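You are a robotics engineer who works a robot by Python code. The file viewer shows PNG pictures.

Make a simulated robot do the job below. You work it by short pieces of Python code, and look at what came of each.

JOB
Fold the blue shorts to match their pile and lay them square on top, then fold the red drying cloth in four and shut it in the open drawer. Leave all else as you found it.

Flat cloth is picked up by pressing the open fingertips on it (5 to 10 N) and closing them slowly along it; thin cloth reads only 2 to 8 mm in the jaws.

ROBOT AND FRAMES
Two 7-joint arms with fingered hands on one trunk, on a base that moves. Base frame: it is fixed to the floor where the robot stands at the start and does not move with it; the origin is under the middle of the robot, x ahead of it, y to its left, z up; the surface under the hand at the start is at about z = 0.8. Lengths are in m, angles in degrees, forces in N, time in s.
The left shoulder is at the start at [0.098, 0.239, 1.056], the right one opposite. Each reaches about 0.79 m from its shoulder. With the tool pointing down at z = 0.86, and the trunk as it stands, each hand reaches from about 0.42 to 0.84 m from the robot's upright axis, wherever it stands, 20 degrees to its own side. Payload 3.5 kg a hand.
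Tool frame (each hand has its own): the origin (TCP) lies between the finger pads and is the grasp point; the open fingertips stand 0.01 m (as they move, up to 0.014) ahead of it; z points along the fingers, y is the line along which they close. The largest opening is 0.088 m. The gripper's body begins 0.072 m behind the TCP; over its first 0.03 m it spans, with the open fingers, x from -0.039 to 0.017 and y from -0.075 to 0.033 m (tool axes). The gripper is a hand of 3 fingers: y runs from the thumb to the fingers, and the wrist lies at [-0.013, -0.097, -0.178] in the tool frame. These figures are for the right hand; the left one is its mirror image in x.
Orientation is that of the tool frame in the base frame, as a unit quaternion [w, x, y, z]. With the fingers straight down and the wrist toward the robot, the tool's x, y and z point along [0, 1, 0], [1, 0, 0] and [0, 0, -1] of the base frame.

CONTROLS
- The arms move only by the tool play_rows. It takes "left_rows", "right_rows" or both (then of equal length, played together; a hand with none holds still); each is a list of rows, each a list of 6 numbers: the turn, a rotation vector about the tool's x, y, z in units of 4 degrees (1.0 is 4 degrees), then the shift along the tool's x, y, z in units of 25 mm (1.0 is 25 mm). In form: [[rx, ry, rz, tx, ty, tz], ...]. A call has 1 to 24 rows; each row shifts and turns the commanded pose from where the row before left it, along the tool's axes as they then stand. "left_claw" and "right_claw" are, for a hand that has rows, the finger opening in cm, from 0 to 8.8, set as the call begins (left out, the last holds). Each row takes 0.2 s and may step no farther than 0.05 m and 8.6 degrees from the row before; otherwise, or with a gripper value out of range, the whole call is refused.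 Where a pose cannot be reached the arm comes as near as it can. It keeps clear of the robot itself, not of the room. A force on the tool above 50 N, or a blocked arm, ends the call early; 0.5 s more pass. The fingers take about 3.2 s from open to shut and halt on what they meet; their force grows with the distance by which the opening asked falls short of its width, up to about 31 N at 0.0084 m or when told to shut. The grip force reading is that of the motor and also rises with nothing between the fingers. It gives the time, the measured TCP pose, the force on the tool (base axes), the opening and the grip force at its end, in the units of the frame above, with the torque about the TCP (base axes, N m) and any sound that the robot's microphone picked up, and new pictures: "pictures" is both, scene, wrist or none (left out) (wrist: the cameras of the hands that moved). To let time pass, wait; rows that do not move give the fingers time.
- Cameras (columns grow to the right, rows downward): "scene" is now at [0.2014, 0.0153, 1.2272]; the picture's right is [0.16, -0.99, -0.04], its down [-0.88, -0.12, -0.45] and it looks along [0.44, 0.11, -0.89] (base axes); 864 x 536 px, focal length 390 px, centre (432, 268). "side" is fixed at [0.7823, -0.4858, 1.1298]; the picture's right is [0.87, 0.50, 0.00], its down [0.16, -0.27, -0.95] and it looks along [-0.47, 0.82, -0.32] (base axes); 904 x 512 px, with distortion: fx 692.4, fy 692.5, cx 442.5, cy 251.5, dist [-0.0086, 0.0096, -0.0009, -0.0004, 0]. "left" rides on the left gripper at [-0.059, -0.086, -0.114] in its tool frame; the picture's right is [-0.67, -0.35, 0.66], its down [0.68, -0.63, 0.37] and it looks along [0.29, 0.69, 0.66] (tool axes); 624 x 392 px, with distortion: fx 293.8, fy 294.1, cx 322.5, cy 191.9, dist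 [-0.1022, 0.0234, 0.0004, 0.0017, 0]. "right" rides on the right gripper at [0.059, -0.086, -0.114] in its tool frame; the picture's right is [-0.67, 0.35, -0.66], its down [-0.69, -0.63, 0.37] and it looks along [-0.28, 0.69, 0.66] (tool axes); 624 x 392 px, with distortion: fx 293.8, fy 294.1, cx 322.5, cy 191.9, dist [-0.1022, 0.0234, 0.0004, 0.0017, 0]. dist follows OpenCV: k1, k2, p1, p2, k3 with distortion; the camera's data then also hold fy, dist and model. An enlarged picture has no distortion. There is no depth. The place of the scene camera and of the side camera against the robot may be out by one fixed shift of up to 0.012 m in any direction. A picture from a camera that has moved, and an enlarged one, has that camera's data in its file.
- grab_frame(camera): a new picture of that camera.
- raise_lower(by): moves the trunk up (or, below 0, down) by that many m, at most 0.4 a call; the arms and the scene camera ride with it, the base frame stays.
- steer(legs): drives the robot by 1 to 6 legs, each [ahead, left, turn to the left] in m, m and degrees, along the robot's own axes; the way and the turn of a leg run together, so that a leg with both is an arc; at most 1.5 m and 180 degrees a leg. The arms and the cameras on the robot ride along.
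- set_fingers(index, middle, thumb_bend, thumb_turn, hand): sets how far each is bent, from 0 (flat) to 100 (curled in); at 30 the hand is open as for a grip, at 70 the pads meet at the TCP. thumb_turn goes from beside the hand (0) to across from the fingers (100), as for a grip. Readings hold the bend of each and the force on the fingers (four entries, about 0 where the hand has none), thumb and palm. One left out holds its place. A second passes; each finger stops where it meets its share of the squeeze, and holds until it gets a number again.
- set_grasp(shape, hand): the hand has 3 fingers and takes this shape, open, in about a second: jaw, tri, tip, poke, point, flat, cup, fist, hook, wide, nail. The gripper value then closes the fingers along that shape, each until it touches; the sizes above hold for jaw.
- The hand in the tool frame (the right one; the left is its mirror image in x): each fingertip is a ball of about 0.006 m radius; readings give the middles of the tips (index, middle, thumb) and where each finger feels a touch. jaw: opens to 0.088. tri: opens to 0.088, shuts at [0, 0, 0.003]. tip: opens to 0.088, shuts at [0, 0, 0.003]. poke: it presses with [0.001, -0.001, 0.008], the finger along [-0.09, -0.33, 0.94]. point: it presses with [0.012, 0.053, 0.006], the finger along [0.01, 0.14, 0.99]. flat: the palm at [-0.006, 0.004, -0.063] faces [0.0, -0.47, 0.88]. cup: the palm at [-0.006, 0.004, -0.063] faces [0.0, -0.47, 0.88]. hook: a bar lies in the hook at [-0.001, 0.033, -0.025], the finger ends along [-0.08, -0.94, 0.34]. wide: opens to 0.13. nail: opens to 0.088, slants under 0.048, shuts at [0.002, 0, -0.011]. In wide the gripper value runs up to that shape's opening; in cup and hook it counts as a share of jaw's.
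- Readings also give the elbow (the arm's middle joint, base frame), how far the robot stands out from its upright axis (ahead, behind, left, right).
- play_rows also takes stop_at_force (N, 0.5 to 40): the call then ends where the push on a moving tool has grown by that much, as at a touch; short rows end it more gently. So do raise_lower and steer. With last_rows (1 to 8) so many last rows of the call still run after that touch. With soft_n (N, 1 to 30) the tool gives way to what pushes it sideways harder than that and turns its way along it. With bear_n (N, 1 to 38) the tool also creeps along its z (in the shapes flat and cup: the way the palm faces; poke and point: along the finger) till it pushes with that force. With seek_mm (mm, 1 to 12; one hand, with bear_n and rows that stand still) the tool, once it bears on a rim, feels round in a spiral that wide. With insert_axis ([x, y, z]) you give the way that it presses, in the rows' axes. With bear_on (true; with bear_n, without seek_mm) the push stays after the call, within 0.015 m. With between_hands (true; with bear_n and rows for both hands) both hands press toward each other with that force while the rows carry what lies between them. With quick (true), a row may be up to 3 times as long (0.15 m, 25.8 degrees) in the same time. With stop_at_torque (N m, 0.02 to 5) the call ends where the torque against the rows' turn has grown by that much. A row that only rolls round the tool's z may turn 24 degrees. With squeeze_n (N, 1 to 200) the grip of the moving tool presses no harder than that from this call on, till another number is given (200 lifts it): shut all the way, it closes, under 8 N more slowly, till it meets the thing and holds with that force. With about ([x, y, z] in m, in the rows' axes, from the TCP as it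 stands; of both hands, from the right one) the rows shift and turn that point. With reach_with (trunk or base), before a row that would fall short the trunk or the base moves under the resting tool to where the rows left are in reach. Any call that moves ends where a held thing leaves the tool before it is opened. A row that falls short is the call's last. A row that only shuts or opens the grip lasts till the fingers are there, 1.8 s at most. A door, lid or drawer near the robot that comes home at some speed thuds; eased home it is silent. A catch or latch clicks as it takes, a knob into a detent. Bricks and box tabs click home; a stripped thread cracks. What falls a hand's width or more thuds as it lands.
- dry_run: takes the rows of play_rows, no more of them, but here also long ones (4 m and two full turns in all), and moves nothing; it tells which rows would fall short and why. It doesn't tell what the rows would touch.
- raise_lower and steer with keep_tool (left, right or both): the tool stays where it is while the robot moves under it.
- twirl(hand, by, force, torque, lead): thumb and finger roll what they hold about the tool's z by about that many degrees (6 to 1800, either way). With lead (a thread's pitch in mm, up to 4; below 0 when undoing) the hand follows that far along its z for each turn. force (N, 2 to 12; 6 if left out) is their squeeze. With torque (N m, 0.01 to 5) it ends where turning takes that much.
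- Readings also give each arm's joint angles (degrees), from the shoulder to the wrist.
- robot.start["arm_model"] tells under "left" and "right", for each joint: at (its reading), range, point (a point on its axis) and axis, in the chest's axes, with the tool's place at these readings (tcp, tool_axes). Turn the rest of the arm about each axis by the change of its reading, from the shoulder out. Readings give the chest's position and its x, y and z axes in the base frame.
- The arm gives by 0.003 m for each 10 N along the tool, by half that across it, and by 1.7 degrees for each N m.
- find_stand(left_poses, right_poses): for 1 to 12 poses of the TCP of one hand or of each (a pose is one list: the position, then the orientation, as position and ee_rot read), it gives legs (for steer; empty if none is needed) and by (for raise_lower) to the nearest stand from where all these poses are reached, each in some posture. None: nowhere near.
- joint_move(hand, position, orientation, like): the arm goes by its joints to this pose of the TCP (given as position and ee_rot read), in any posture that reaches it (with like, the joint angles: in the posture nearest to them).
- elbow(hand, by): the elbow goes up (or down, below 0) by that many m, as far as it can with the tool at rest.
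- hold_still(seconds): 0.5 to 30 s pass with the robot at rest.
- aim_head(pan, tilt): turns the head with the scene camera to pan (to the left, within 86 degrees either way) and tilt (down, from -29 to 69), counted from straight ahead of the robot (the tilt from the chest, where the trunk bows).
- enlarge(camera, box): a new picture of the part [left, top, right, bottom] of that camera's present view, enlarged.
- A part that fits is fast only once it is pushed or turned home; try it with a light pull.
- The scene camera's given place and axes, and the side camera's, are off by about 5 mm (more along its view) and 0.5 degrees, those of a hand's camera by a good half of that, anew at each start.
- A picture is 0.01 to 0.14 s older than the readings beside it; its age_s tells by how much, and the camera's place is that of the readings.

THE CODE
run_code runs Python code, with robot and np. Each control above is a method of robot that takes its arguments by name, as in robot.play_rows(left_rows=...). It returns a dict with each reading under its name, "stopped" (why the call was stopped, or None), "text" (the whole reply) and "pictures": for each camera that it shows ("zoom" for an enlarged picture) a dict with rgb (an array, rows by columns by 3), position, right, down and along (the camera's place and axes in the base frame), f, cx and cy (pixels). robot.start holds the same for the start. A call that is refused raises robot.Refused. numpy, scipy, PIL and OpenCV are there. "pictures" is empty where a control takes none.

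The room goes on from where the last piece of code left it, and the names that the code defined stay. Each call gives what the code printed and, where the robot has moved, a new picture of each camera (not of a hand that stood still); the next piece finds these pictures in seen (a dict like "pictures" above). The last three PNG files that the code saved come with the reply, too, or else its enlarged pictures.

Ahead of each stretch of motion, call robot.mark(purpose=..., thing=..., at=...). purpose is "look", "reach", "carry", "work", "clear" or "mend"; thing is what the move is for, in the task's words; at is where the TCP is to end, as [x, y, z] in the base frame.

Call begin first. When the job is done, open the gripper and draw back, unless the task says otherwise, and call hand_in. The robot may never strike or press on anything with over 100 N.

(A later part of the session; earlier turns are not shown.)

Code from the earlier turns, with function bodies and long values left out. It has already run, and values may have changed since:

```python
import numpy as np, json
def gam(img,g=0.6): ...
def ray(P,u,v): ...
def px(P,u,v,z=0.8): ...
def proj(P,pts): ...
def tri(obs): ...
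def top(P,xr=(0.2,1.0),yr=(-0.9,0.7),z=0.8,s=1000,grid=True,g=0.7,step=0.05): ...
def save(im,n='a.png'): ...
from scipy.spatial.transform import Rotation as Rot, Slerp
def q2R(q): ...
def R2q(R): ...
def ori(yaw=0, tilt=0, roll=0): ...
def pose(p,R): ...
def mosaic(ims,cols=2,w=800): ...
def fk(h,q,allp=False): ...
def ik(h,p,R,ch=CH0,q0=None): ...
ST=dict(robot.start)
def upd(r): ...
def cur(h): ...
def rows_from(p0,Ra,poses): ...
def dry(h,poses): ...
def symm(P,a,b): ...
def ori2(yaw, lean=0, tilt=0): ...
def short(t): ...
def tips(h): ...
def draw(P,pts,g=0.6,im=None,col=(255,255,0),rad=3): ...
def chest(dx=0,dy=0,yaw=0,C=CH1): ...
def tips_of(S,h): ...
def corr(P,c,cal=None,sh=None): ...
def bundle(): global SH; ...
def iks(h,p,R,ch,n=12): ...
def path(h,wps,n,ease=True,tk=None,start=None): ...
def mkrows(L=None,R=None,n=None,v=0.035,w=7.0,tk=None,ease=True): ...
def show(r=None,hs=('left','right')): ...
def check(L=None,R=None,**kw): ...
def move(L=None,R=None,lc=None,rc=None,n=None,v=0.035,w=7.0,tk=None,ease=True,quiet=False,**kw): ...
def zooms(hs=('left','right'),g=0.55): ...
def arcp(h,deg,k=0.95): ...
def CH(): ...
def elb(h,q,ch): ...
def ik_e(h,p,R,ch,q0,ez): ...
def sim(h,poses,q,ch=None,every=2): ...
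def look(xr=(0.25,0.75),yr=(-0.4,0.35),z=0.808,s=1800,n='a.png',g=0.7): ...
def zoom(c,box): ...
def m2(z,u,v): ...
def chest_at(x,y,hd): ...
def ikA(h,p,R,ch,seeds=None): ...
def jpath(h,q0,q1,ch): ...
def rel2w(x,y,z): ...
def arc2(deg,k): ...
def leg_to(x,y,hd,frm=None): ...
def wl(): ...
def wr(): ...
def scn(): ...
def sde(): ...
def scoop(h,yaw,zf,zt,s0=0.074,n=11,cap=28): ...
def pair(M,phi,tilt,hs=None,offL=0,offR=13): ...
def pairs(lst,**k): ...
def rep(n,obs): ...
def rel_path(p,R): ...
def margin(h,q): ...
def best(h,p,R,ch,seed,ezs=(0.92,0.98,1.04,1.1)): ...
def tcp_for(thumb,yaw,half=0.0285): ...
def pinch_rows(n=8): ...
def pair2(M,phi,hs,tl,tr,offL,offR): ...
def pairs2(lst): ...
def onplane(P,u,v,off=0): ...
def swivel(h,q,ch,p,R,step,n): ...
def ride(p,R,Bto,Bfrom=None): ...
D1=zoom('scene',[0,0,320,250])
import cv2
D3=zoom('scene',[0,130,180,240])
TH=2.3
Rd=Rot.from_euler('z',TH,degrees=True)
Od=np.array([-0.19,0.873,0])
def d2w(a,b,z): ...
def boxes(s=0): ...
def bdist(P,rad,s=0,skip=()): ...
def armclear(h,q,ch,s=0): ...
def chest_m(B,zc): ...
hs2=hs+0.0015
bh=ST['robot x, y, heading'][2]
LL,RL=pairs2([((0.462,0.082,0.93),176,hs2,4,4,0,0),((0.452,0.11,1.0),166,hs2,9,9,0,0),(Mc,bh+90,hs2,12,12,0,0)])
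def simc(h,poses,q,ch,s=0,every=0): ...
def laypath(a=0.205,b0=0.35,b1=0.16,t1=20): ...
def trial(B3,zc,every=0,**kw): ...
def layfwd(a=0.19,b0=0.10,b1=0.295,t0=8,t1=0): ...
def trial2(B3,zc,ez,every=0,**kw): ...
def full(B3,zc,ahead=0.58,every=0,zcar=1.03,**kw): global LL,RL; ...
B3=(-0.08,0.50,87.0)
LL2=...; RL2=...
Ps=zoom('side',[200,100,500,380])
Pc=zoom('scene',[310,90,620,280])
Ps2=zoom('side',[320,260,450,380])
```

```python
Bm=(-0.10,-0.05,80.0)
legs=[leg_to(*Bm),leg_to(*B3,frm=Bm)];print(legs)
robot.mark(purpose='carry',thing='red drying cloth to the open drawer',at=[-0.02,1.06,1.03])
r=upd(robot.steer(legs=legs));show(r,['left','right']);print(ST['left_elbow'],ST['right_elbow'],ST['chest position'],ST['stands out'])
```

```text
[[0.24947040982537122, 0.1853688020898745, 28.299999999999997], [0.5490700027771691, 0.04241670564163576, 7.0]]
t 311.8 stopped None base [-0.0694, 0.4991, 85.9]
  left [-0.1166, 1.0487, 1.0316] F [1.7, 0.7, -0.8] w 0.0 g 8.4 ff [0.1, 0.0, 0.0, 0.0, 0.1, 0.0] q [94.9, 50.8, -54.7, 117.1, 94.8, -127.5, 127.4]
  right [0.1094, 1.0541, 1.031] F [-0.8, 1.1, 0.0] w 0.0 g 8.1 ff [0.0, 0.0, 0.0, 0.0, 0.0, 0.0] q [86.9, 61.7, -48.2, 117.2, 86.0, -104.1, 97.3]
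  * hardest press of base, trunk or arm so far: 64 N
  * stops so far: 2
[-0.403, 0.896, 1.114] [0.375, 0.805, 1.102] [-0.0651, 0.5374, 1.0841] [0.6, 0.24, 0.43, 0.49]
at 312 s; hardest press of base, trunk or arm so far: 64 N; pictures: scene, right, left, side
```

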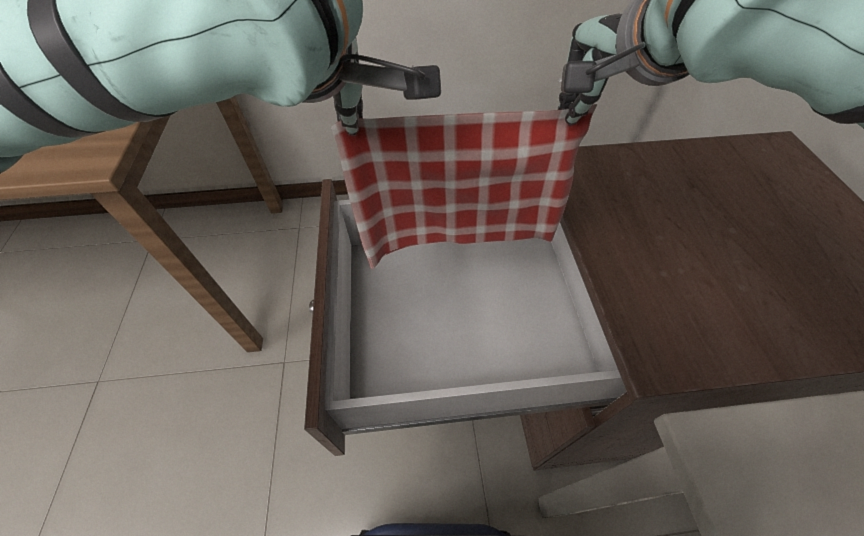

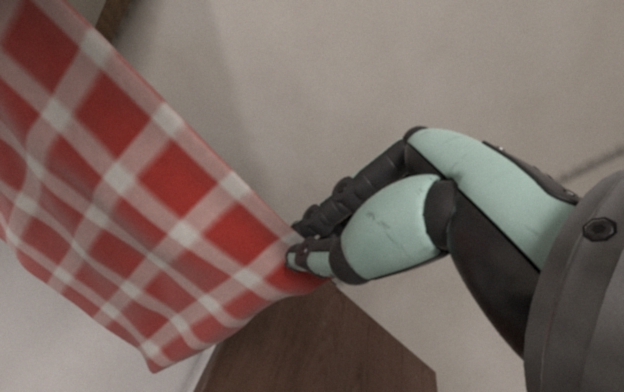

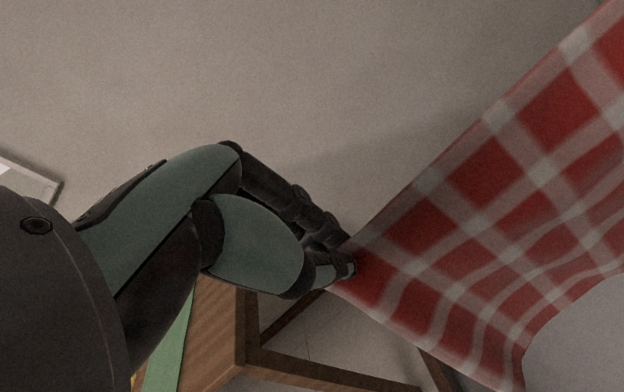

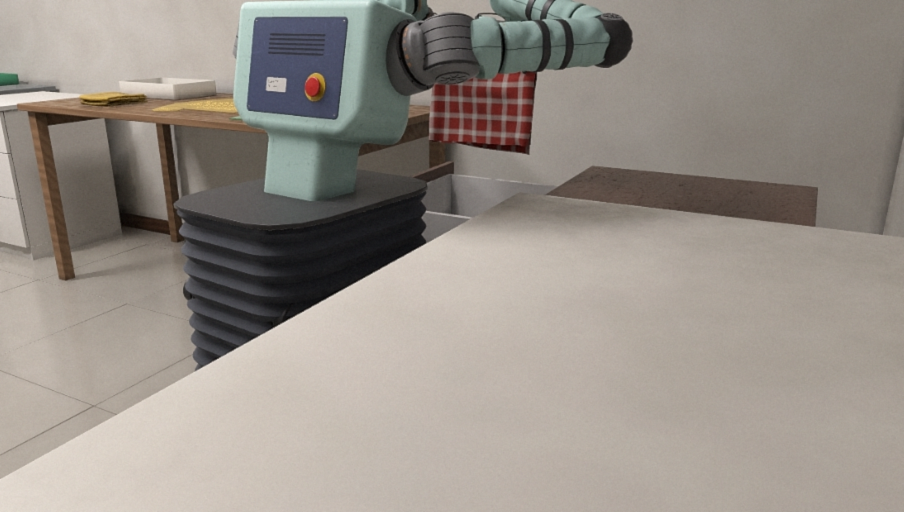

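```python
D4=zoom('scene',[250,160,700,470]);im=gam(D4['rgb'],0.6).copy()
def line(im,P,a,b,c):
    uv=proj(P,[a,b]);cv2.line(im,tuple(np.round(uv[0]).astype(int)),tuple(np.round(uv[1]).astype(int)),c,1,cv2.LINE_AA)
def rect(im,P,a0,a1,b0,b1,z,c):
    pts=[d2w(a0,b0,z),d2w(a1,b0,z),d2w(a1,b1,z),d2w(a0,b1,z)]
    for i in range(4): line(im,P,pts[i],pts[(i+1)%4],c)
save(im,'a.png');im=np.ascontiguousarray(im.astype(np.uint8))
rect(im,D4,0,0.43,0,0.39,0.702,(0,255,0));rect(im,D4,0,0.43,0,0.39,0.572,(0,0,255));rect(im,D4,-0.032,-0.013,-0.04,0.43,0.727,(255,255,0));rect(im,D4,0.404,0.95,-0.045,0.47,0.752,(255,0,255))
save(im,'b.png')
```

```text
at 315 s; hardest press of base, trunk or arm so far: 64 N; pictures: a.png, b.png
```

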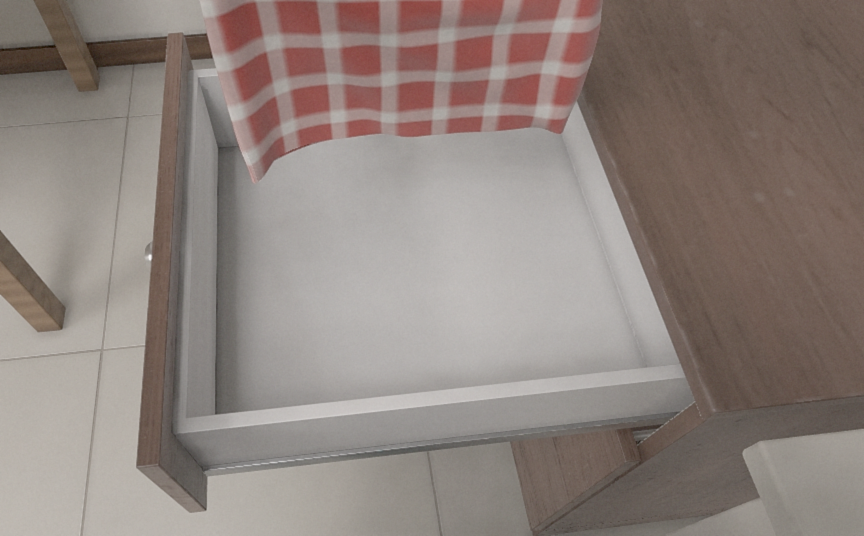

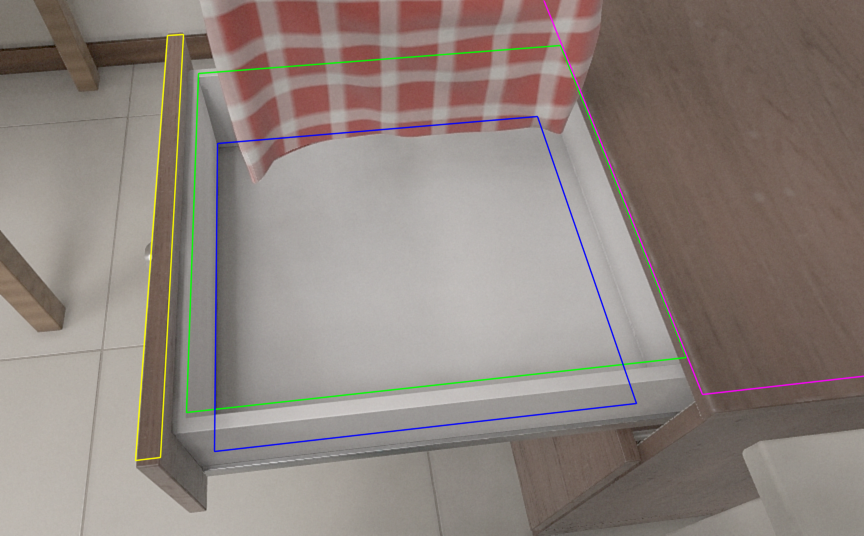

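```python
print('floor corner',tri([(D4,219,147),(D1,83,285)]),tri([(D4,219,147),(D3,191,23)]))
print('near inner corner',tri([(D4,187,418),(D3,130,180)]))
print('panel top',tri([(D4,138,465),(D3,13,206)]),'bottom',tri([(D4,192,511),(D3,358,498)]))
LP=layfwd(a=0.20,b0=0.085,b1=0.285)
for h,W in (('left',LP[0]),('right',LP[1])): print(simc(h,path(h,W,16),ST[h+'_joint angles'],CH(),every=2)[1:])
check(L=LP[0],R=LP[1],n=24)
```

```text
floor corner (array([-0.20318953,  1.25528091,  0.57365165]), [np.float64(0.0002781962977864379), np.float64(0.000278196297786425)]) (array([-0.20296428,  1.25660632,  0.5720708 ]), [np.float64(0.00027430916159289936), np.float64(0.0002743091615929163)])
near inner corner (array([-0.18833314,  0.86745648,  0.70512338]), [np.float64(3.405307926246013e-05), np.float64(3.405307926253748e-05)])
panel top (array([-0.21595332,  0.82661958,  0.73318034]), [np.float64(4.865827792202797e-05), np.float64(4.8658277921938725e-05)]) bottom (array([-0.21432987,  0.8256959 ,  0.54214916]), [np.float64(0.00020391677436948076), np.float64(0.00020391677436946084)])
0 [-0.12  1.03  1.01] [  93.   51.  -56.  120.   94. -128.  131.] 0.0 [-0.4   0.89  1.11] (np.float64(0.327), 'palm/panel')
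2 [-0.11  1.    0.96] [  90.   50.  -62.  128.   92. -130.  141.] 0.0 [-0.4   0.9   1.09] (np.float64(0.278), 'palm/panel')
4 [-0.11  0.97  0.9 ] [  84.   47.  -69.  131.   84. -132.  149.] 0.0 [-0.4   0.89  1.05] (np.float64(0.215), 'palm/panel')
6 [-0.11  0.96  0.82] [  75.   43.  -76.  129.   69. -126.  148.] 0.0 [-0.4   0.88  0.99] (np.float64(0.144), 'palm/panel')
8 [-0.11  0.98  0.74] [  71.   41.  -83.  117.   53. -109.  139.] 0.0 [-0.4   0.87  0.97] (np.float64(0.084), 'palm/panel')
10 [-0.11  1.05  0.69] [ 72.  38. -85.  97.  47. -86. 124.] 0.0 [-0.38  0.88  0.97] (np.float64(0.06), 'palm/panel')
12 [-0.11  1.1   0.65] [ 73.  31. -86.  74.  46. -68. 110.] 0.0 [-0.34  0.88  0.96] (np.float64(0.036), 'wrist/panel')
14 [-0.11  1.15  0.61] [ 73.  21. -87.  50.  48. -52.  96.] 0.0 [-0.3   0.88  0.94] (np.float64(0.021), 'wrist/panel')
15 [-0.11  1.16  0.6 ] [ 73.  15. -87.  36.  51. -45.  87.] 0.0 [-0.27  0.87  0.93] (np.float64(0.019), 'wrist/panel')
((np.float64(0.019), 'wrist/panel'), 13, np.float64(0.0))
0 [0.11 1.04 1.01] [  84.   63.  -49.  121.   84. -103.   99.] 0.0 [0.38 0.8  1.09] (np.float64(0.227), 'upper/table')
2 [0.11 1.01 0.96] [  77.   65.  -51.  129.   78. -102.  104.] 0.0 [0.4  0.78 1.07] (np.float64(0.206), 'upper/table')
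4 [0.12 0.98 0.89] [  68.   65.  -54.  134.   67. -100.  107.] 0.0 [0.41 0.76 1.03] (np.float64(0.17), 'upper/table')
6 [0.12 0.97 0.82] [ 58.  62. -60. 132.  52. -93. 106.] 0.0 [0.41 0.75 0.99] (np.float64(0.124), 'palm/cab')
8 [0.12 0.99 0.74] [ 54.  56. -65. 119.  39. -82. 101.] 0.0 [0.39 0.75 0.95] (np.float64(0.071), 'fore/table')
10 [0.12 1.06 0.69] [ 59.  47. -68.  96.  41. -67.  90.] 0.0 [0.35 0.78 0.94] (np.float64(0.049), 'wrist/cab')
12 [0.11 1.11 0.65] [ 64.  36. -71.  71.  44. -53.  77.] 0.0 [0.3  0.81 0.93] (np.float64(0.028), 'wrist/cab')
14 [0.11 1.16 0.61] [ 68.  23. -73.  42.  51. -39.  59.] 0.0 [0.23 0.83 0.92] (np.float64(0.023), 'wrist/cab')
15 [0.11 1.17 0.6 ] [ 70.  13. -69.  21.  61. -30.  39.] 0.0 [0.18 0.83 0.92] (np.float64(0.023), 'wrist/cab')
((np.float64(0.023), 'wrist/cab'), 10, np.float64(0.0))
24 rows: every row is in reach
at 315 s; hardest press of base, trunk or arm so far: 64 N; pictures: scene, side
```

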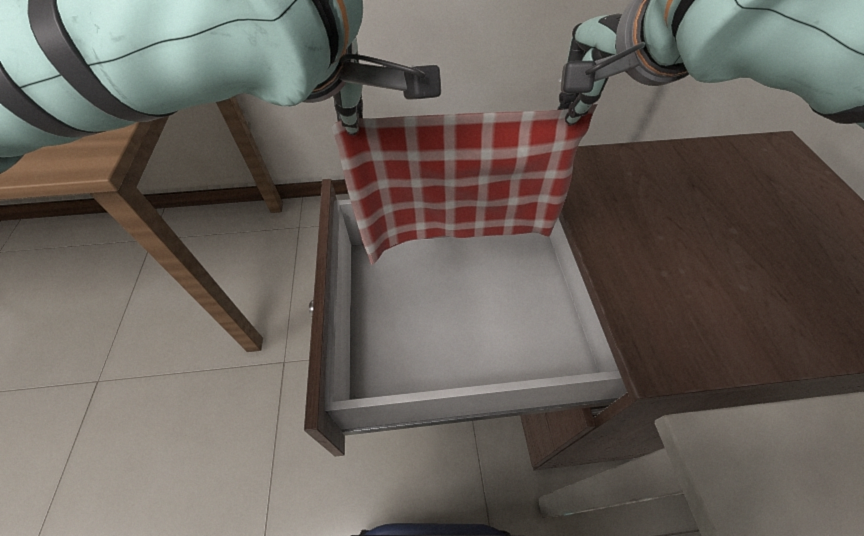

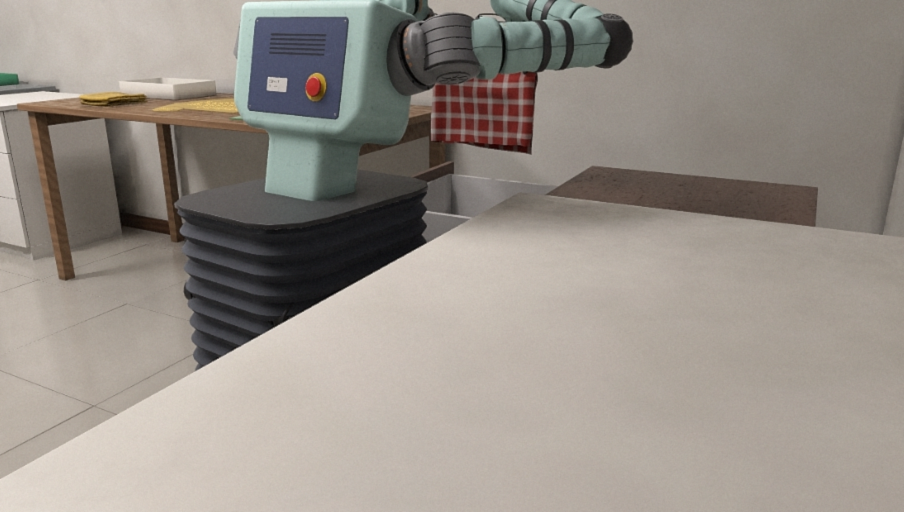

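```python
ph=180+TH;aa=0.20
def PW(b,z,t=0): return (d2w(aa,b,z),ph,hs2,t,t,0,0)
LA,RA=pairs2([PW(0.115,0.89,9),PW(0.078,0.80,8),PW(0.08,0.757,7),PW(0.12,0.728,5),PW(0.165,0.695,3)])
for h,W in (('left',LA),('right',RA)): print(simc(h,path(h,W,16),ST[h+'_joint angles'],CH())[1:])
robot.mark(purpose='carry',thing='red drying cloth into the open drawer',at=d2w(aa,0.275,0.597).round(3).tolist())
if check(L=LA,R=RA,n=21):
    r=move(L=LA,R=RA,n=21);print(ST['left_elbow'],ST['right_elbow'],ST['chest position'])
    for h in ('left','right'): print(armclear(h,ST[h+'_joint angles'],CH()))
    D=zoom('scene',[280,180,640,450]);save(gam(D['rgb'],0.6),'a.png')
```

```text
((np.float64(0.061), 'palm/panel'), 15, np.float64(0.0))
((np.float64(0.052), 'wrist/cab'), 12, np.float64(0.0))
21 rows: every row is in reach
t 319.9 stopped None base [-0.0694, 0.4991, 85.9]
  left [-0.1097, 1.0429, 0.6933] F [0.8, 0.2, -0.1] w 0.0 g 8.2 ff [0.0, 0.2, 0.1, 0.0, 0.0, 0.0] q [69.9, 38.1, -81.2, 98.8, 47.9, -89.9, 122.8]
  right [0.1164, 1.0521, 0.6934] F [-1.5, 0.2, 0.6] w 0.0 g 7.7 ff [0.1, 0.1, 0.0, 0.0, 0.1, 0.1] q [57.6, 47.3, -65.4, 98.5, 42.1, -70.5, 88.8]
  * left joints allow a turn about the tool's z of: [180.0, -80.0]
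  * right joints allow a turn about the tool's z of: [110.0, -40.0]
  * hardest press of base, trunk or arm so far: 64 N
  * stops so far: 2
[-0.384, 0.873, 0.957] [0.353, 0.774, 0.938] [-0.0651, 0.5396, 1.0834]
(np.float64(0.062), 'palm/panel')
(np.float64(0.053), 'wrist/cab')
at 320 s; hardest press of base, trunk or arm so far: 64 N; pictures: scene, right, left, side, a.png
```

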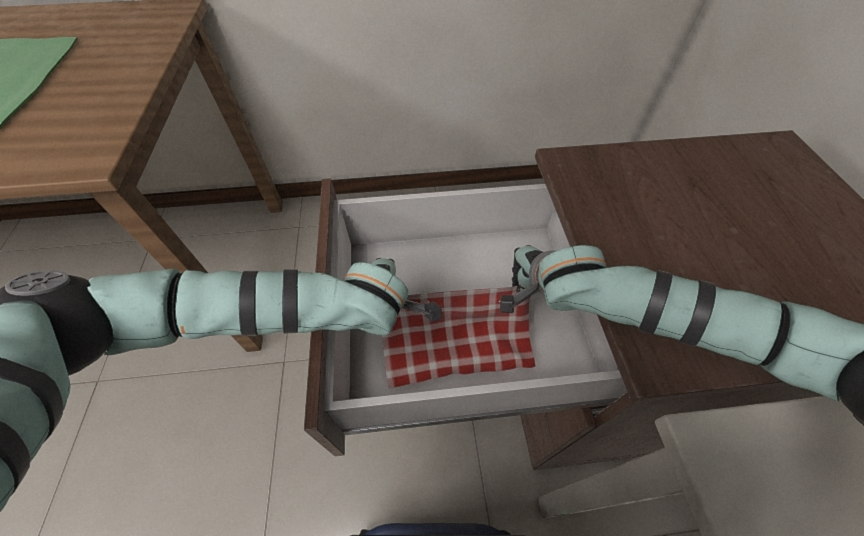

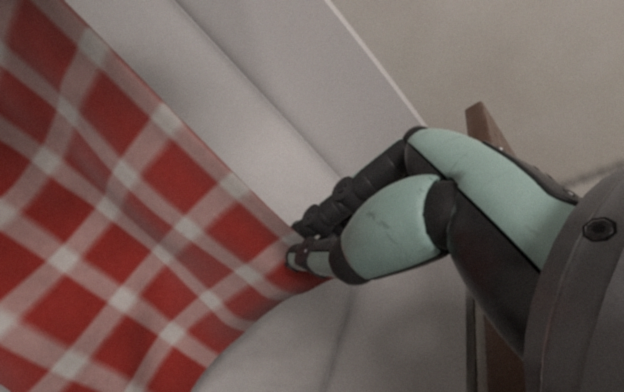

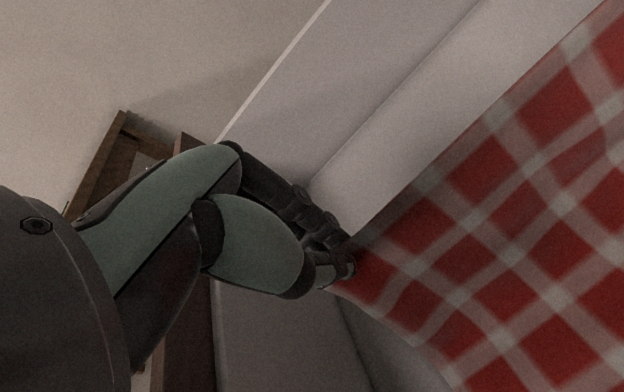

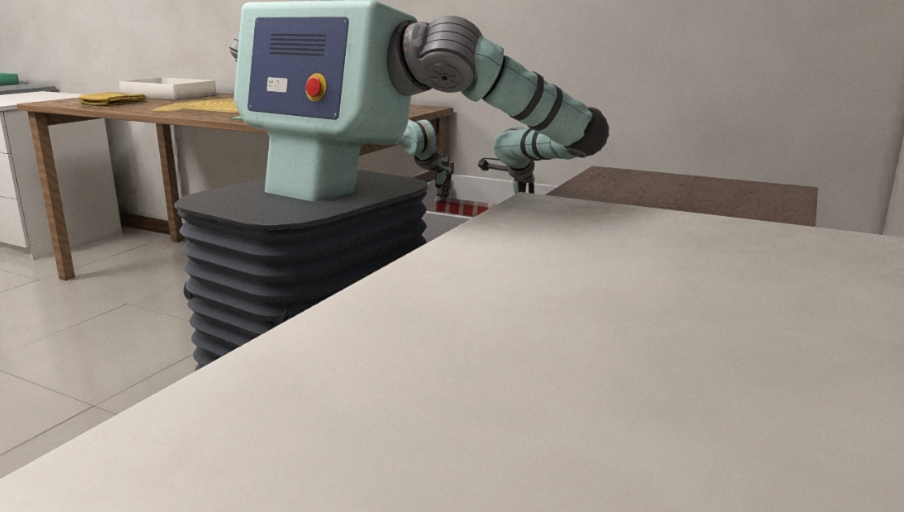

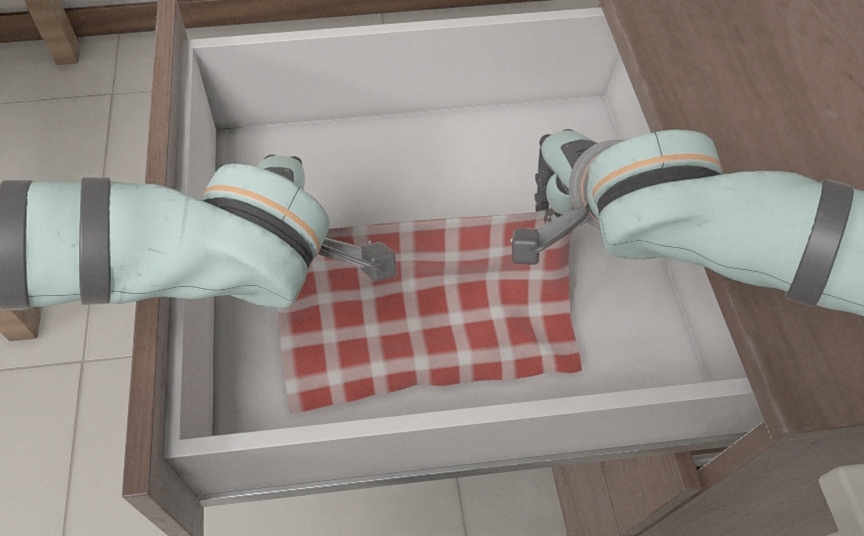

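```python
w2d=lambda p:Rd.inv().apply(np.array(p)-Od)
print([w2d(px(D,u,v,0.58)).round(3) for u,v in [(290,413),(420,385),(500,380),(581,372)]])
LB,RB=pairs2([PW(0.215,0.652,1),PW(0.258,0.615,0),PW(0.278,0.594,0)])
for h,W in (('left',LB),('right',RB)): print(simc(h,path(h,W,9),ST[h+'_joint angles'],CH(),every=2)[1:])
check(L=LB,R=RB,n=10)
```

```text
[array([0.071, 0.046, 0.58 ]), array([0.189, 0.059, 0.58 ]), array([0.262, 0.055, 0.58 ]), array([0.338, 0.055, 0.58 ])]
0 [-0.11  1.05  0.69] [ 70.  37. -82.  95.  47. -86. 120.] 0.0 [-0.38  0.87  0.96] (np.float64(0.059), 'palm/panel')
2 [-0.11  1.08  0.66] [ 70.  35. -82.  85.  46. -78. 115.] 0.0 [-0.37  0.88  0.95] (np.float64(0.047), 'wrist/panel')
4 [-0.11  1.11  0.64] [ 71.  30. -83.  72.  45. -67. 107.] 0.0 [-0.34  0.88  0.94] (np.float64(0.031), 'wrist/panel')
6 [-0.11  1.14  0.61] [ 71.  24. -84.  56.  46. -56.  98.] 0.0 [-0.31  0.88  0.93] (np.float64(0.022), 'wrist/panel')
8 [-0.11  1.15  0.59] [ 71.  17. -85.  41.  47. -48.  90.] 0.0 [-0.28  0.87  0.93] (np.float64(0.019), 'wrist/panel')
((np.float64(0.019), 'wrist/panel'), 39, np.float64(0.0))
0 [0.12 1.06 0.69] [ 58.  46. -66.  94.  42. -68.  87.] 0.0 [0.35 0.78 0.93] (np.float64(0.047), 'wrist/cab')
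2 [0.11 1.09 0.66] [ 60.  41. -67.  84.  42. -61.  82.] 0.0 [0.33 0.79 0.93] (np.float64(0.035), 'wrist/cab')
4 [0.11 1.12 0.64] [ 63.  35. -69.  69.  44. -53.  74.] 0.0 [0.29 0.81 0.92] (np.float64(0.025), 'wrist/cab')
6 [0.11 1.15 0.61] [ 66.  27. -71.  50.  47. -43.  64.] 0.0 [0.25 0.82 0.92] (np.float64(0.023), 'wrist/cab')
8 [0.11 1.16 0.59] [ 68.  18. -71.  31.  54. -33.  49.] 0.0 [0.2  0.83 0.92] (np.float64(0.023), 'wrist/cab')
((np.float64(0.023), 'wrist/cab'), 29, np.float64(0.0))
10 rows: every row is in reach
at 320 s; hardest press of base, trunk or arm so far: 64 N; pictures: scene, side
```

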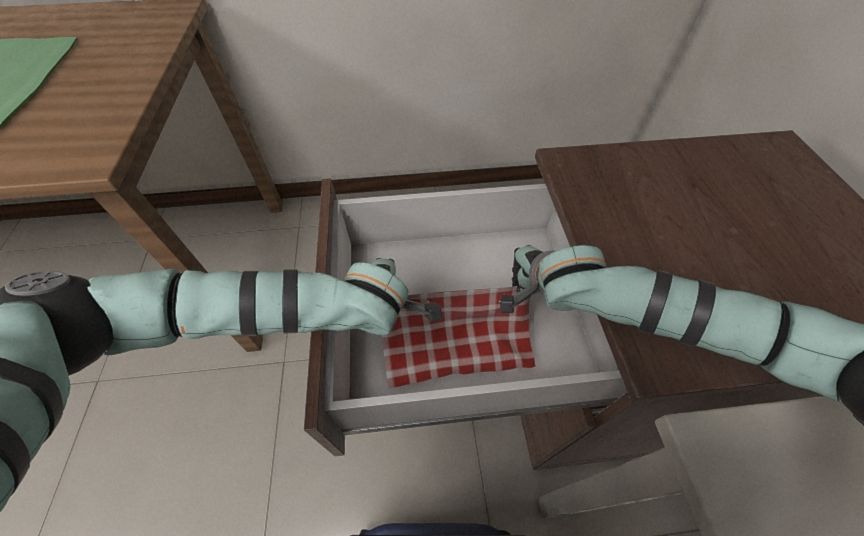

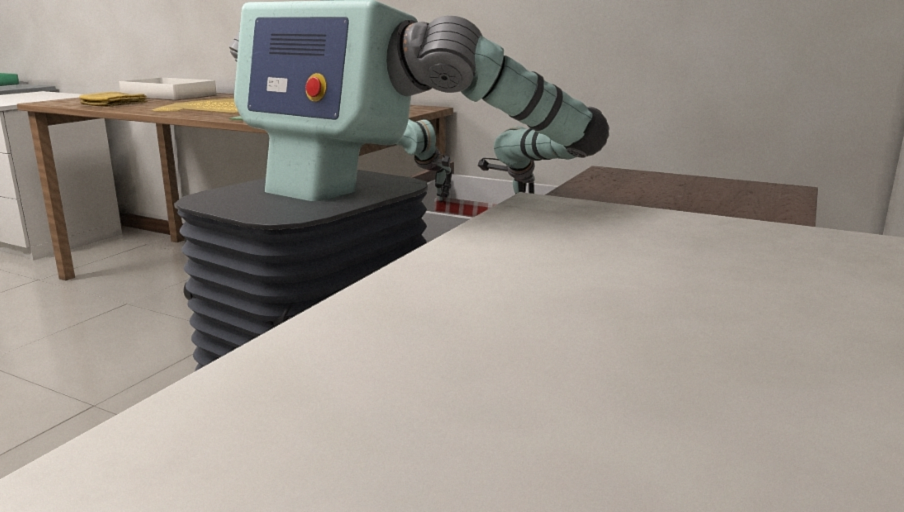

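```python
LB,RB=pairs2([PW(0.215,0.654,1),PW(0.255,0.619,0),PW(0.275,0.598,0)])
r=move(L=LB,R=RB,n=10);print(ST['left_elbow'],ST['right_elbow'],ST['chest position'])
for h in ('left','right'): print(armclear(h,ST[h+'_joint angles'],CH()))
D=zoom('scene',[330,220,590,410]);save(gam(D['rgb'],0.6),'a.png')
```

```text
t 323.0 stopped None base [-0.0694, 0.4991, 85.9]
  left [-0.1136, 1.1515, 0.5983] F [0.0, -0.7, 0.6] w 0.0 g 7.9 ff [0.0, 0.1, 0.0, 0.1, 0.1, 0.0] q [71.0, 19.3, -83.4, 46.4, 45.9, -51.1, 92.9]
  right [0.1123, 1.1614, 0.5986] F [-0.4, 0.7, 1.1] w 0.0 g 7.8 ff [0.0, 0.0, 0.0, 0.1, 0.1, 0.0] q [67.3, 21.2, -71.0, 38.2, 50.9, -36.5, 55.7]
  * left joints allow a turn about the tool's z of: [30.0, -30.0]
  * right joints allow a turn about the tool's z of: [30.0, 0.0]
  * hardest press of base, trunk or arm so far: 64 N
  * stops so far: 2
[-0.29, 0.871, 0.929] [0.219, 0.827, 0.92] [-0.0652, 0.5397, 1.084]
(np.float64(0.021), 'wrist/panel')
(np.float64(0.023), 'wrist/cab')
at 323 s; hardest press of base, trunk or arm so far: 64 N; pictures: scene, right, left, side, a.png
```

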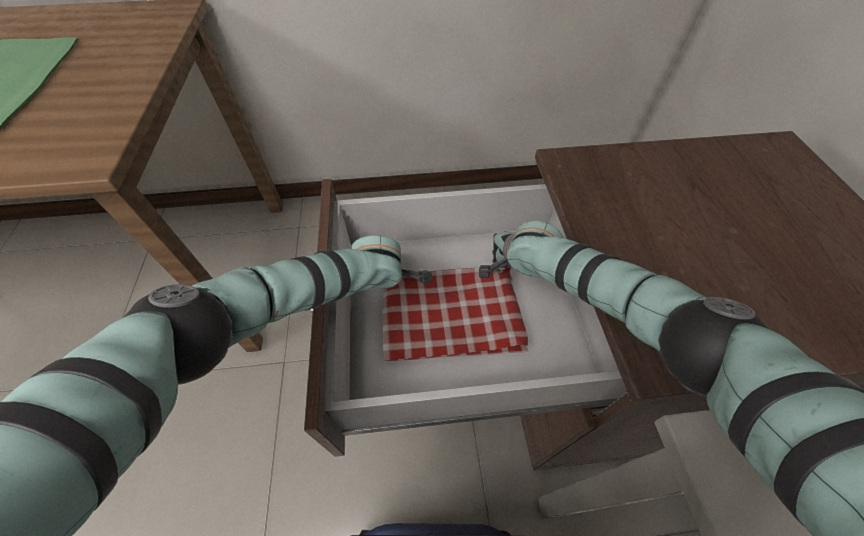

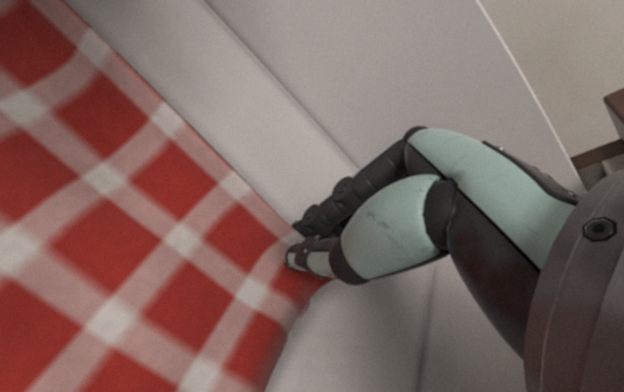

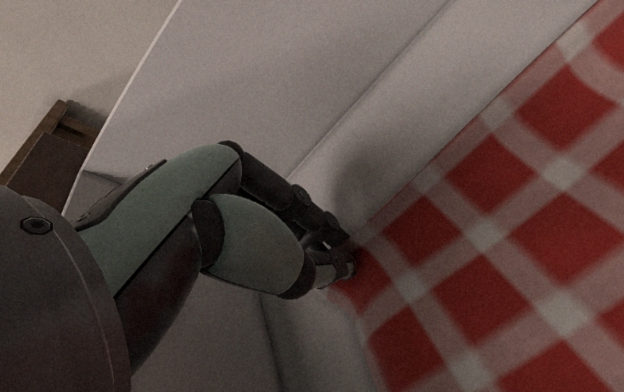

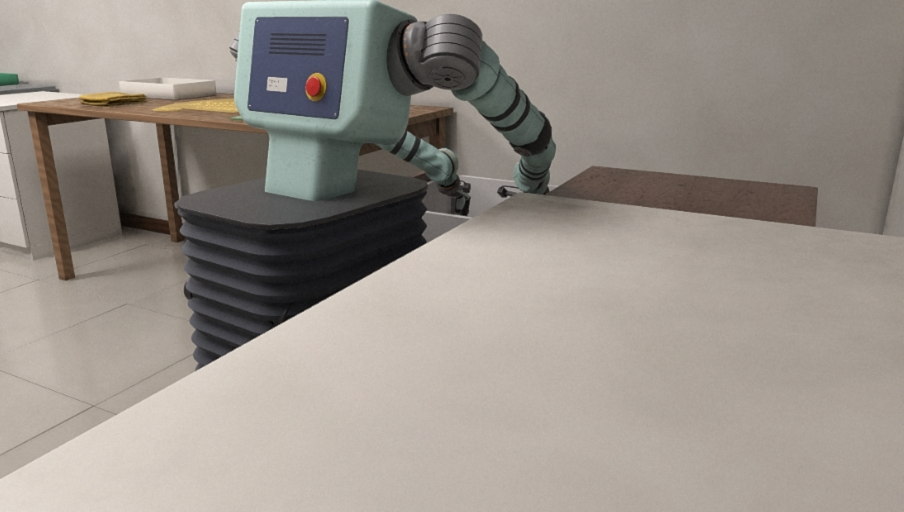

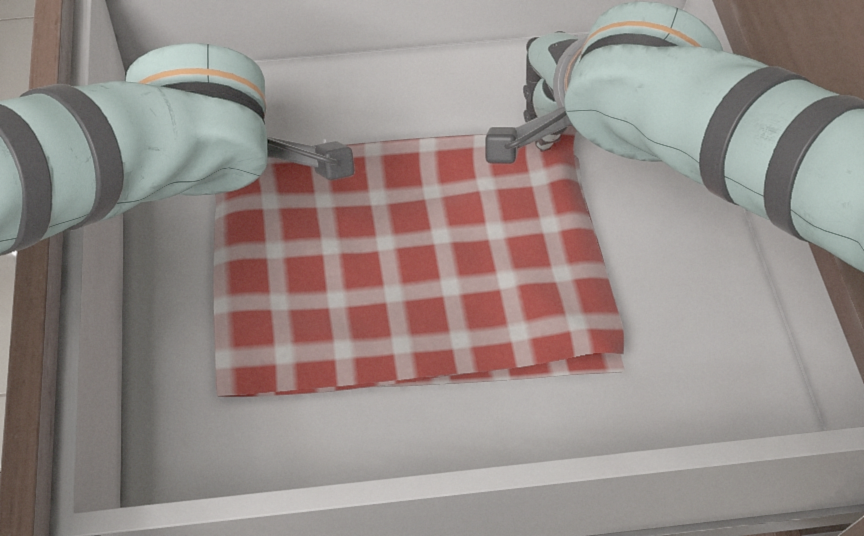

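```python
u=Rd.apply([1,0,0]);ch=CH()
HP=np.array([[s*0.024,0.04,-0.035] for s in(-1,1)]+[[s*0.012,-0.046,-0.04] for s in(-1,1)]+[[x,y,-0.072] for x in(-0.017,0.039) for y in(-0.075,0.033)])
res=[]
for b in (0.08,0.13):
  for yaw in (0,20,40,60,80):
    for tilt in (0,20,40,55):
      for lean in (0,-20,-40,-55):
        R=ori2(yaw,lean,tilt);ut=R.inv().apply(u)
        if ut[2]<0.68 or (HP@ut).max()>0.0: continue
        ms=[];q=[70,30,-60,70,50,-60,80]
        for a in (-0.06,0.17,0.405):
            m,q1=best('left',d2w(a,b,0.695),R,ch,q,ezs=(0.9,0.97));ms.append(m)
            if m<0: break
            q=q1
        if min(ms)>0: res.append((round(min(ms)),b,yaw,tilt,lean,ut.round(2).tolist(),np.round(ms).tolist(),q.round(0).tolist()))
for x in sorted(res,key=lambda t:-t[0])[:18]: print(x)
```

```text
(24, 0.08, 40, 40, -40, [-0.47, 0.35, 0.81], [53.0, 50.0, 24.0], [69.0, 1.0, -96.0, 54.0, 108.0, 35.0, -12.0])
(22, 0.08, 40, 40, -55, [-0.35, 0.28, 0.89], [59.0, 55.0, 22.0], [70.0, -1.0, -100.0, 48.0, 96.0, 38.0, 17.0])
(21, 0.13, 60, 20, -55, [-0.48, 0.27, 0.83], [58.0, 39.0, 21.0], [68.0, -2.0, -82.0, 42.0, 108.0, 14.0, 9.0])
(21, 0.13, 80, 0, -55, [-0.56, 0.21, 0.8], [53.0, 50.0, 21.0], [67.0, -2.0, -74.0, 46.0, 8.0, -14.0, 126.0])
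(20, 0.08, 80, 0, -55, [-0.56, 0.21, 0.8], [44.0, 30.0, 20.0], [68.0, 3.0, -84.0, 61.0, -3.0, -27.0, 152.0])
(19, 0.08, 20, 55, -20, [-0.29, 0.46, 0.84], [67.0, 57.0, 19.0], [71.0, -4.0, -106.0, 38.0, 71.0, 49.0, 5.0])
(19, 0.13, 40, 40, -40, [-0.47, 0.35, 0.81], [63.0, 60.0, 19.0], [69.0, -4.0, -88.0, 38.0, 83.0, 26.0, 15.0])
(16, 0.08, 40, 55, -20, [-0.57, 0.28, 0.77], [53.0, 47.0, 16.0], [71.0, -7.0, -110.0, 48.0, 106.0, 63.0, -33.0])
(15, 0.08, 20, 55, -40, [-0.23, 0.39, 0.89], [70.0, 55.0, 15.0], [71.0, -8.0, -113.0, 31.0, 74.0, 52.0, 28.0])
(15, 0.08, 40, 55, -40, [-0.47, 0.13, 0.87], [55.0, 46.0, 15.0], [71.0, -8.0, -114.0, 45.0, 108.0, 64.0, -10.0])
(15, 0.13, 40, 40, -55, [-0.35, 0.28, 0.89], [69.0, 62.0, 15.0], [70.0, -8.0, -95.0, 26.0, 67.0, 33.0, 49.0])
(14, 0.13, 60, 40, -55, [-0.48, -0.04, 0.87], [54.0, 54.0, 14.0], [70.0, -9.0, -101.0, 38.0, 119.0, 50.0, -1.0])
(13, 0.08, 40, 55, -55, [-0.35, 0.04, 0.94], [57.0, 44.0, 13.0], [72.0, -10.0, -118.0, 41.0, 110.0, 65.0, 8.0])
(11, 0.08, 20, 55, -55, [-0.17, 0.34, 0.92], [70.0, 53.0, 11.0], [73.0, -12.0, -128.0, 25.0, 85.0, 57.0, 47.0])
(11, 0.13, 40, 55, -20, [-0.57, 0.28, 0.77], [61.0, 53.0, 11.0], [71.0, -12.0, -111.0, 30.0, 101.0, 54.0, -15.0])
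(9, 0.08, 20, 40, -55, [-0.17, 0.57, 0.8], [67.0, 61.0, 9.0], [69.0, -13.0, -88.0, 11.0, 11.0, 48.0, 84.0])
(7, 0.13, 40, 55, -40, [-0.47, 0.13, 0.87], [64.0, 51.0, 7.0], [72.0, -16.0, -129.0, 22.0, 114.0, 56.0, 12.0])
(4, 0.13, 40, 55, -55, [-0.35, 0.04, 0.94], [66.0, 49.0, 4.0], [62.0, -19.0, -76.0, 11.0, 55.0, 45.0, 35.0])
at 323 s; hardest press of base, trunk or arm so far: 64 N; pictures: none, as the robot has not moved
```

```python
pl,Rl=cur('left');pr,Rr=cur('right');fw=Rd.apply([0,1,0])
def plan_push(bb,yaw,tilt,lean,zz=0.695,every=0):
    Rp=ori2(yaw,lean,tilt);sl=Slerp([0,1],Rot.concatenate([Rl,Rp]))
    W1=[(pl+fw*0.008+[0,0,0.04],Rl),(d2w(0.09,0.25,0.72),Rl),(d2w(0.06,0.21,0.80),sl(0.15))]
    W2=[(d2w(-0.03,0.15,0.80),sl(0.55)),(d2w(-0.085,bb+0.01,0.75),sl(0.9)),(d2w(-0.06,bb,zz),Rp)]
    q,c1,m1,e1=simc('left',path('left',W1,8),ST['left_joint angles'],CH(),every=every)
    q,c2,m2,e2=simc('left',path('left',W2,12,start=W1[-1]),q,CH(),every=every)
    c3=(9,'');m3=99;e3=0
    for a in np.linspace(-0.06,0.405,16):
        q,e,an=ik('left',d2w(a,bb,zz),Rp,CH(),q);c=armclear('left',q,CH(),s=max(0,a+0.04));c3=min(c3,c);m3=min(m3,margin('left',q));e3=max(e3,e+3*an)
        if every: print(round(a,2),q.round(0),elb('left',q,CH()).round(2),c)
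    print(bb,yaw,tilt,lean,Rp.inv().apply(u).round(2),round((HP@Rp.inv().apply(u)).max(),3),'|',c1,m1,'|',c2,m2,'|',c3,round(m3),round(e3,1),q.round(0))
    return W1,W2,Rp
for c in [(0.09,40,40,-40),(0.10,50,30,-48),(0.10,60,20,-55),(0.10,80,0,-55),(0.10,70,5,-50),(0.10,55,15,-45),(0.10,30,40,-30)]: plan_push(*c)
```

```text
0.09 40 40 -40 [-0.47  0.35  0.81] -0.003 | (np.float64(0.024), 'wrist/panel') 39 | (np.float64(0.044), 'palm/panel') 25 | (np.float64(0.014), 'palm/cab') 14 0.0 [ 45.  -9. -45.  51.  -7.   3.  63.]
0.1 50 30 -48 [-0.49  0.31  0.81] -0.004 | (np.float64(0.024), 'wrist/panel') 39 | (np.float64(0.044), 'palm/panel') 25 | (np.float64(0.015), 'palm/cab') 15 0.0 [ 48.  -8. -47.  51.   6.  -4.  68.]
0.1 60 20 -55 [-0.48  0.27  0.83] -0.007 | (np.float64(0.024), 'wrist/panel') 40 | (np.float64(0.045), 'palm/panel') 26 | (np.float64(0.016), 'palm/cab') 16 0.0 [ 49.  -7. -48.  52.  17.  -9.  69.]
0.1 80 0 -55 [-0.56  0.21  0.8 ] -0.006 | (np.float64(0.024), 'wrist/panel') 41 | (np.float64(0.044), 'palm/panel') 27 | (np.float64(0.015), 'palm/cab') 16 0.0 [ 50.  -7. -48.  55.  22. -24.  82.]
0.1 70 5 -50 [-0.59  0.32  0.74] 0.001 | (np.float64(0.024), 'wrist/panel') 41 | (np.float64(0.04), 'palm/panel') 27 | (np.float64(0.01), 'palm/cab') 18 0.0 [ 55.  -5. -53.  54.  30. -24.  74.]
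0.1 55 15 -45 [-0.56  0.44  0.7 ] 0.007 | (np.float64(0.024), 'wrist/panel') 41 | (np.float64(0.037), 'palm/panel') 27 | (np.float64(0.007), 'palm/cab') 19 0.0 [ 79.   2. -98.  52. 145.  15. -16.]
0.1 30 40 -30 [-0.4   0.53  0.75] 0.005 | (np.float64(0.024), 'wrist/panel') 39 | (np.float64(0.039), 'palm/panel') 26 | (np.float64(0.009), 'palm/cab') 20 0.0 [ 57.  -3. -61.  46.   7.   9.  57.]
at 323 s; hardest press of base, trunk or arm so far: 64 N; pictures: none, as the robot has not moved
```

```python
W1,W2,Rp=plan_push(0.10,72,8,-55,every=3)
WRa=[(pr+fw*0.008+[0,0,0.04],Rr),(d2w(0.31,0.25,0.72),Rr),(d2w(0.335,0.22,0.81),Rr)]
WRb=[(d2w(0.42,0.19,0.89),ori2(90,0,8)),(d2w(0.50,0.16,0.94),ori2(85,0,15))]
q,*o=simc('right',path('right',WRa,8),ST['right_joint angles'],CH(),every=2);print(o)
q,*o=simc('right',path('right',WRb,8,start=WRa[-1]),q,CH(),every=2);print(o)
check(L=W1+W2+[(d2w(0.41,0.10,0.695),Rp)],n=40)
```

```text
0 [-0.11  1.16  0.62] [ 72.  20. -83.  48.  48. -53.  91.] 0.0 [-0.29  0.88  0.94] (np.float64(0.024), 'wrist/panel')
3 [-0.11  1.13  0.7 ] [ 77.  33. -80.  75.  55. -72. 102.] 0.0 [-0.35  0.89  0.98] (np.float64(0.067), 'palm/panel')
6 [-0.13  1.09  0.78] [ 78.  49. -75.  99.  62. -77. 108.] 0.0 [-0.42  0.88  1.02] (np.float64(0.103), 'palm/panel')
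7 [-0.14  1.09  0.8 ] [ 78.  52. -74. 103.  63. -77. 108.] 0.0 [-0.43  0.88  1.03] (np.float64(0.112), 'palm/panel')
0 [-0.15  1.08  0.8 ] [ 76.  56. -73. 107.  61. -73. 107.] 0.0 [-0.45  0.87  1.03] (np.float64(0.107), 'palm/panel')
3 [-0.2   1.04  0.8 ] [ 64.  72. -69. 116.  54. -48. 100.] 0.0 [-0.53  0.8   1.04] (np.float64(0.098), 'palm/panel')
6 [-0.26  1.    0.78] [ 52.  85. -73. 114.  46.  -5.  85.] 0.0 [-0.57  0.74  1.06] (np.float64(0.093), 'palm/panel')
9 [-0.27  0.97  0.73] [ 46.  79. -79. 101.  35.  22.  79.] 0.0 [-0.56  0.74  1.02] (np.float64(0.068), 'palm/panel')
11 [-0.25  0.97  0.7 ] [ 44.  72. -78.  95.  34.  26.  76.] 0.0 [-0.55  0.75  0.99] (np.float64(0.044), 'palm/panel')
-0.06 [ 44.  72. -78.  95.  34.  26.  76.] [-0.55  0.75  0.99] (np.float64(0.044), 'palm/panel')
-0.03 [ 42.  69. -75.  97.  37.  19.  75.] [-0.54  0.75  0.97] (np.float64(0.024), 'palm/panel')
0.0 [ 40.  65. -70.  99.  40.  12.  73.] [-0.53  0.75  0.95] (np.float64(0.024), 'palm/panel')
0.03 [ 38.  60. -65.  99.  41.   6.  73.] [-0.52  0.75  0.93] (np.float64(0.024), 'palm/panel')
0.06 [ 37.  55. -61.  99.  41.  -1.  73.] [-0.5   0.75  0.91] (np.float64(0.024), 'palm/panel')
0.1 [ 36.  49. -58.  99.  40.  -7.  74.] [-0.48  0.75  0.89] (np.float64(0.024), 'palm/panel')
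0.13 [ 35.  43. -55.  98.  39. -12.  75.] [-0.46  0.75  0.87] (np.float64(0.024), 'palm/panel')
0.16 [ 35.  38. -54.  96.  37. -16.  75.] [-0.44  0.75  0.85] (np.float64(0.024), 'palm/panel')
0.19 [ 36.  32. -52.  93.  35. -19.  76.] [-0.41  0.75  0.84] (np.float64(0.024), 'palm/panel')
0.22 [ 37.  26. -52.  90.  33. -22.  77.] [-0.38  0.75  0.83] (np.float64(0.024), 'palm/panel')
0.25 [ 38.  21. -51.  87.  31. -23.  77.] [-0.35  0.76  0.82] (np.float64(0.024), 'palm/panel')
0.28 [ 39.  15. -50.  82.  29. -24.  77.] [-0.32  0.76  0.82] (np.float64(0.024), 'palm/panel')
0.31 [ 41.  10. -50.  77.  26. -24.  77.] [-0.29  0.76  0.82] (np.float64(0.024), 'palm/panel')
0.34 [ 43.   4. -49.  71.  24. -24.  77.] [-0.26  0.76  0.82] (np.float64(0.024), 'palm/panel')
0.37 [ 46.  -1. -48.  63.  22. -22.  77.] [-0.23  0.76  0.83] (np.float64(0.024), 'palm/panel')
0.4 [ 49.  -7. -47.  54.  19. -19.  77.] [-0.2   0.77  0.84] (np.float64(0.015), 'palm/cab')
0.1 72 8 -55 [-0.54  0.24  0.81] -0.006 | (np.float64(0.024), 'wrist/panel') 41 | (np.float64(0.044), 'palm/panel') 26 | (np.float64(0.015), 'palm/cab') 16 0.0 [ 49.  -7. -47.  54.  19. -19.  77.]
0 [0.11 1.17 0.62] [ 69.  22. -70.  39.  53. -39.  55.] 0.0 [0.22 0.83 0.93] (np.float64(0.022), 'wrist/cab')
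2 [0.11 1.16 0.67] [ 69.  32. -68.  59.  53. -52.  65.] 0.0 [0.27 0.83 0.95] (np.float64(0.041), 'wrist/cab')
4 [0.11 1.13 0.74] [ 70.  42. -66.  80.  57. -66.  76.] 0.0 [0.32 0.82 0.97] (np.float64(0.073), 'palm/cab')
6 [0.13 1.11 0.79] [ 72.  50. -64.  91.  64. -73.  79.] 0.0 [0.35 0.81 1.  ] (np.float64(0.096), 'palm/cab')
7 [0.14 1.11 0.81] [ 73.  53. -63.  94.  67. -74.  79.] 0.0 [0.36 0.81 1.01] (np.float64(0.107), 'palm/cab')
[(np.float64(0.022), 'wrist/cab'), 37, np.float64(0.0)]
0 [0.15 1.1  0.82] [ 73.  56. -62.  97.  67. -75.  79.] 0.0 [0.37 0.8  1.02] (np.float64(0.113), 'palm/cab')
2 [0.19 1.09 0.86] [ 72.  65. -59. 105.  68. -73.  79.] 0.0 [0.4  0.77 1.05] (np.float64(0.142), 'palm/cab')
4 [0.24 1.07 0.9 ] [ 69.  77. -56. 112.  68. -69.  79.] 0.0 [0.44 0.73 1.08] (np.float64(0.182), 'palm/cab')
6 [0.29 1.06 0.93] [ 66.  87. -53. 116.  66. -63.  79.] 0.0 [0.46 0.69 1.1 ] (np.float64(0.21), 'palm/cab')
7 [0.3  1.05 0.94] [ 65.  90. -52. 116.  66. -60.  78.] 0.0 [0.46 0.67 1.11] (np.float64(0.219), 'palm/cab')
[(np.float64(0.113), 'palm/cab'), 28, np.float64(0.0)]
40 rows: every row is in reach
at 323 s; hardest press of base, trunk or arm so far: 64 N; pictures: scene, side
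```

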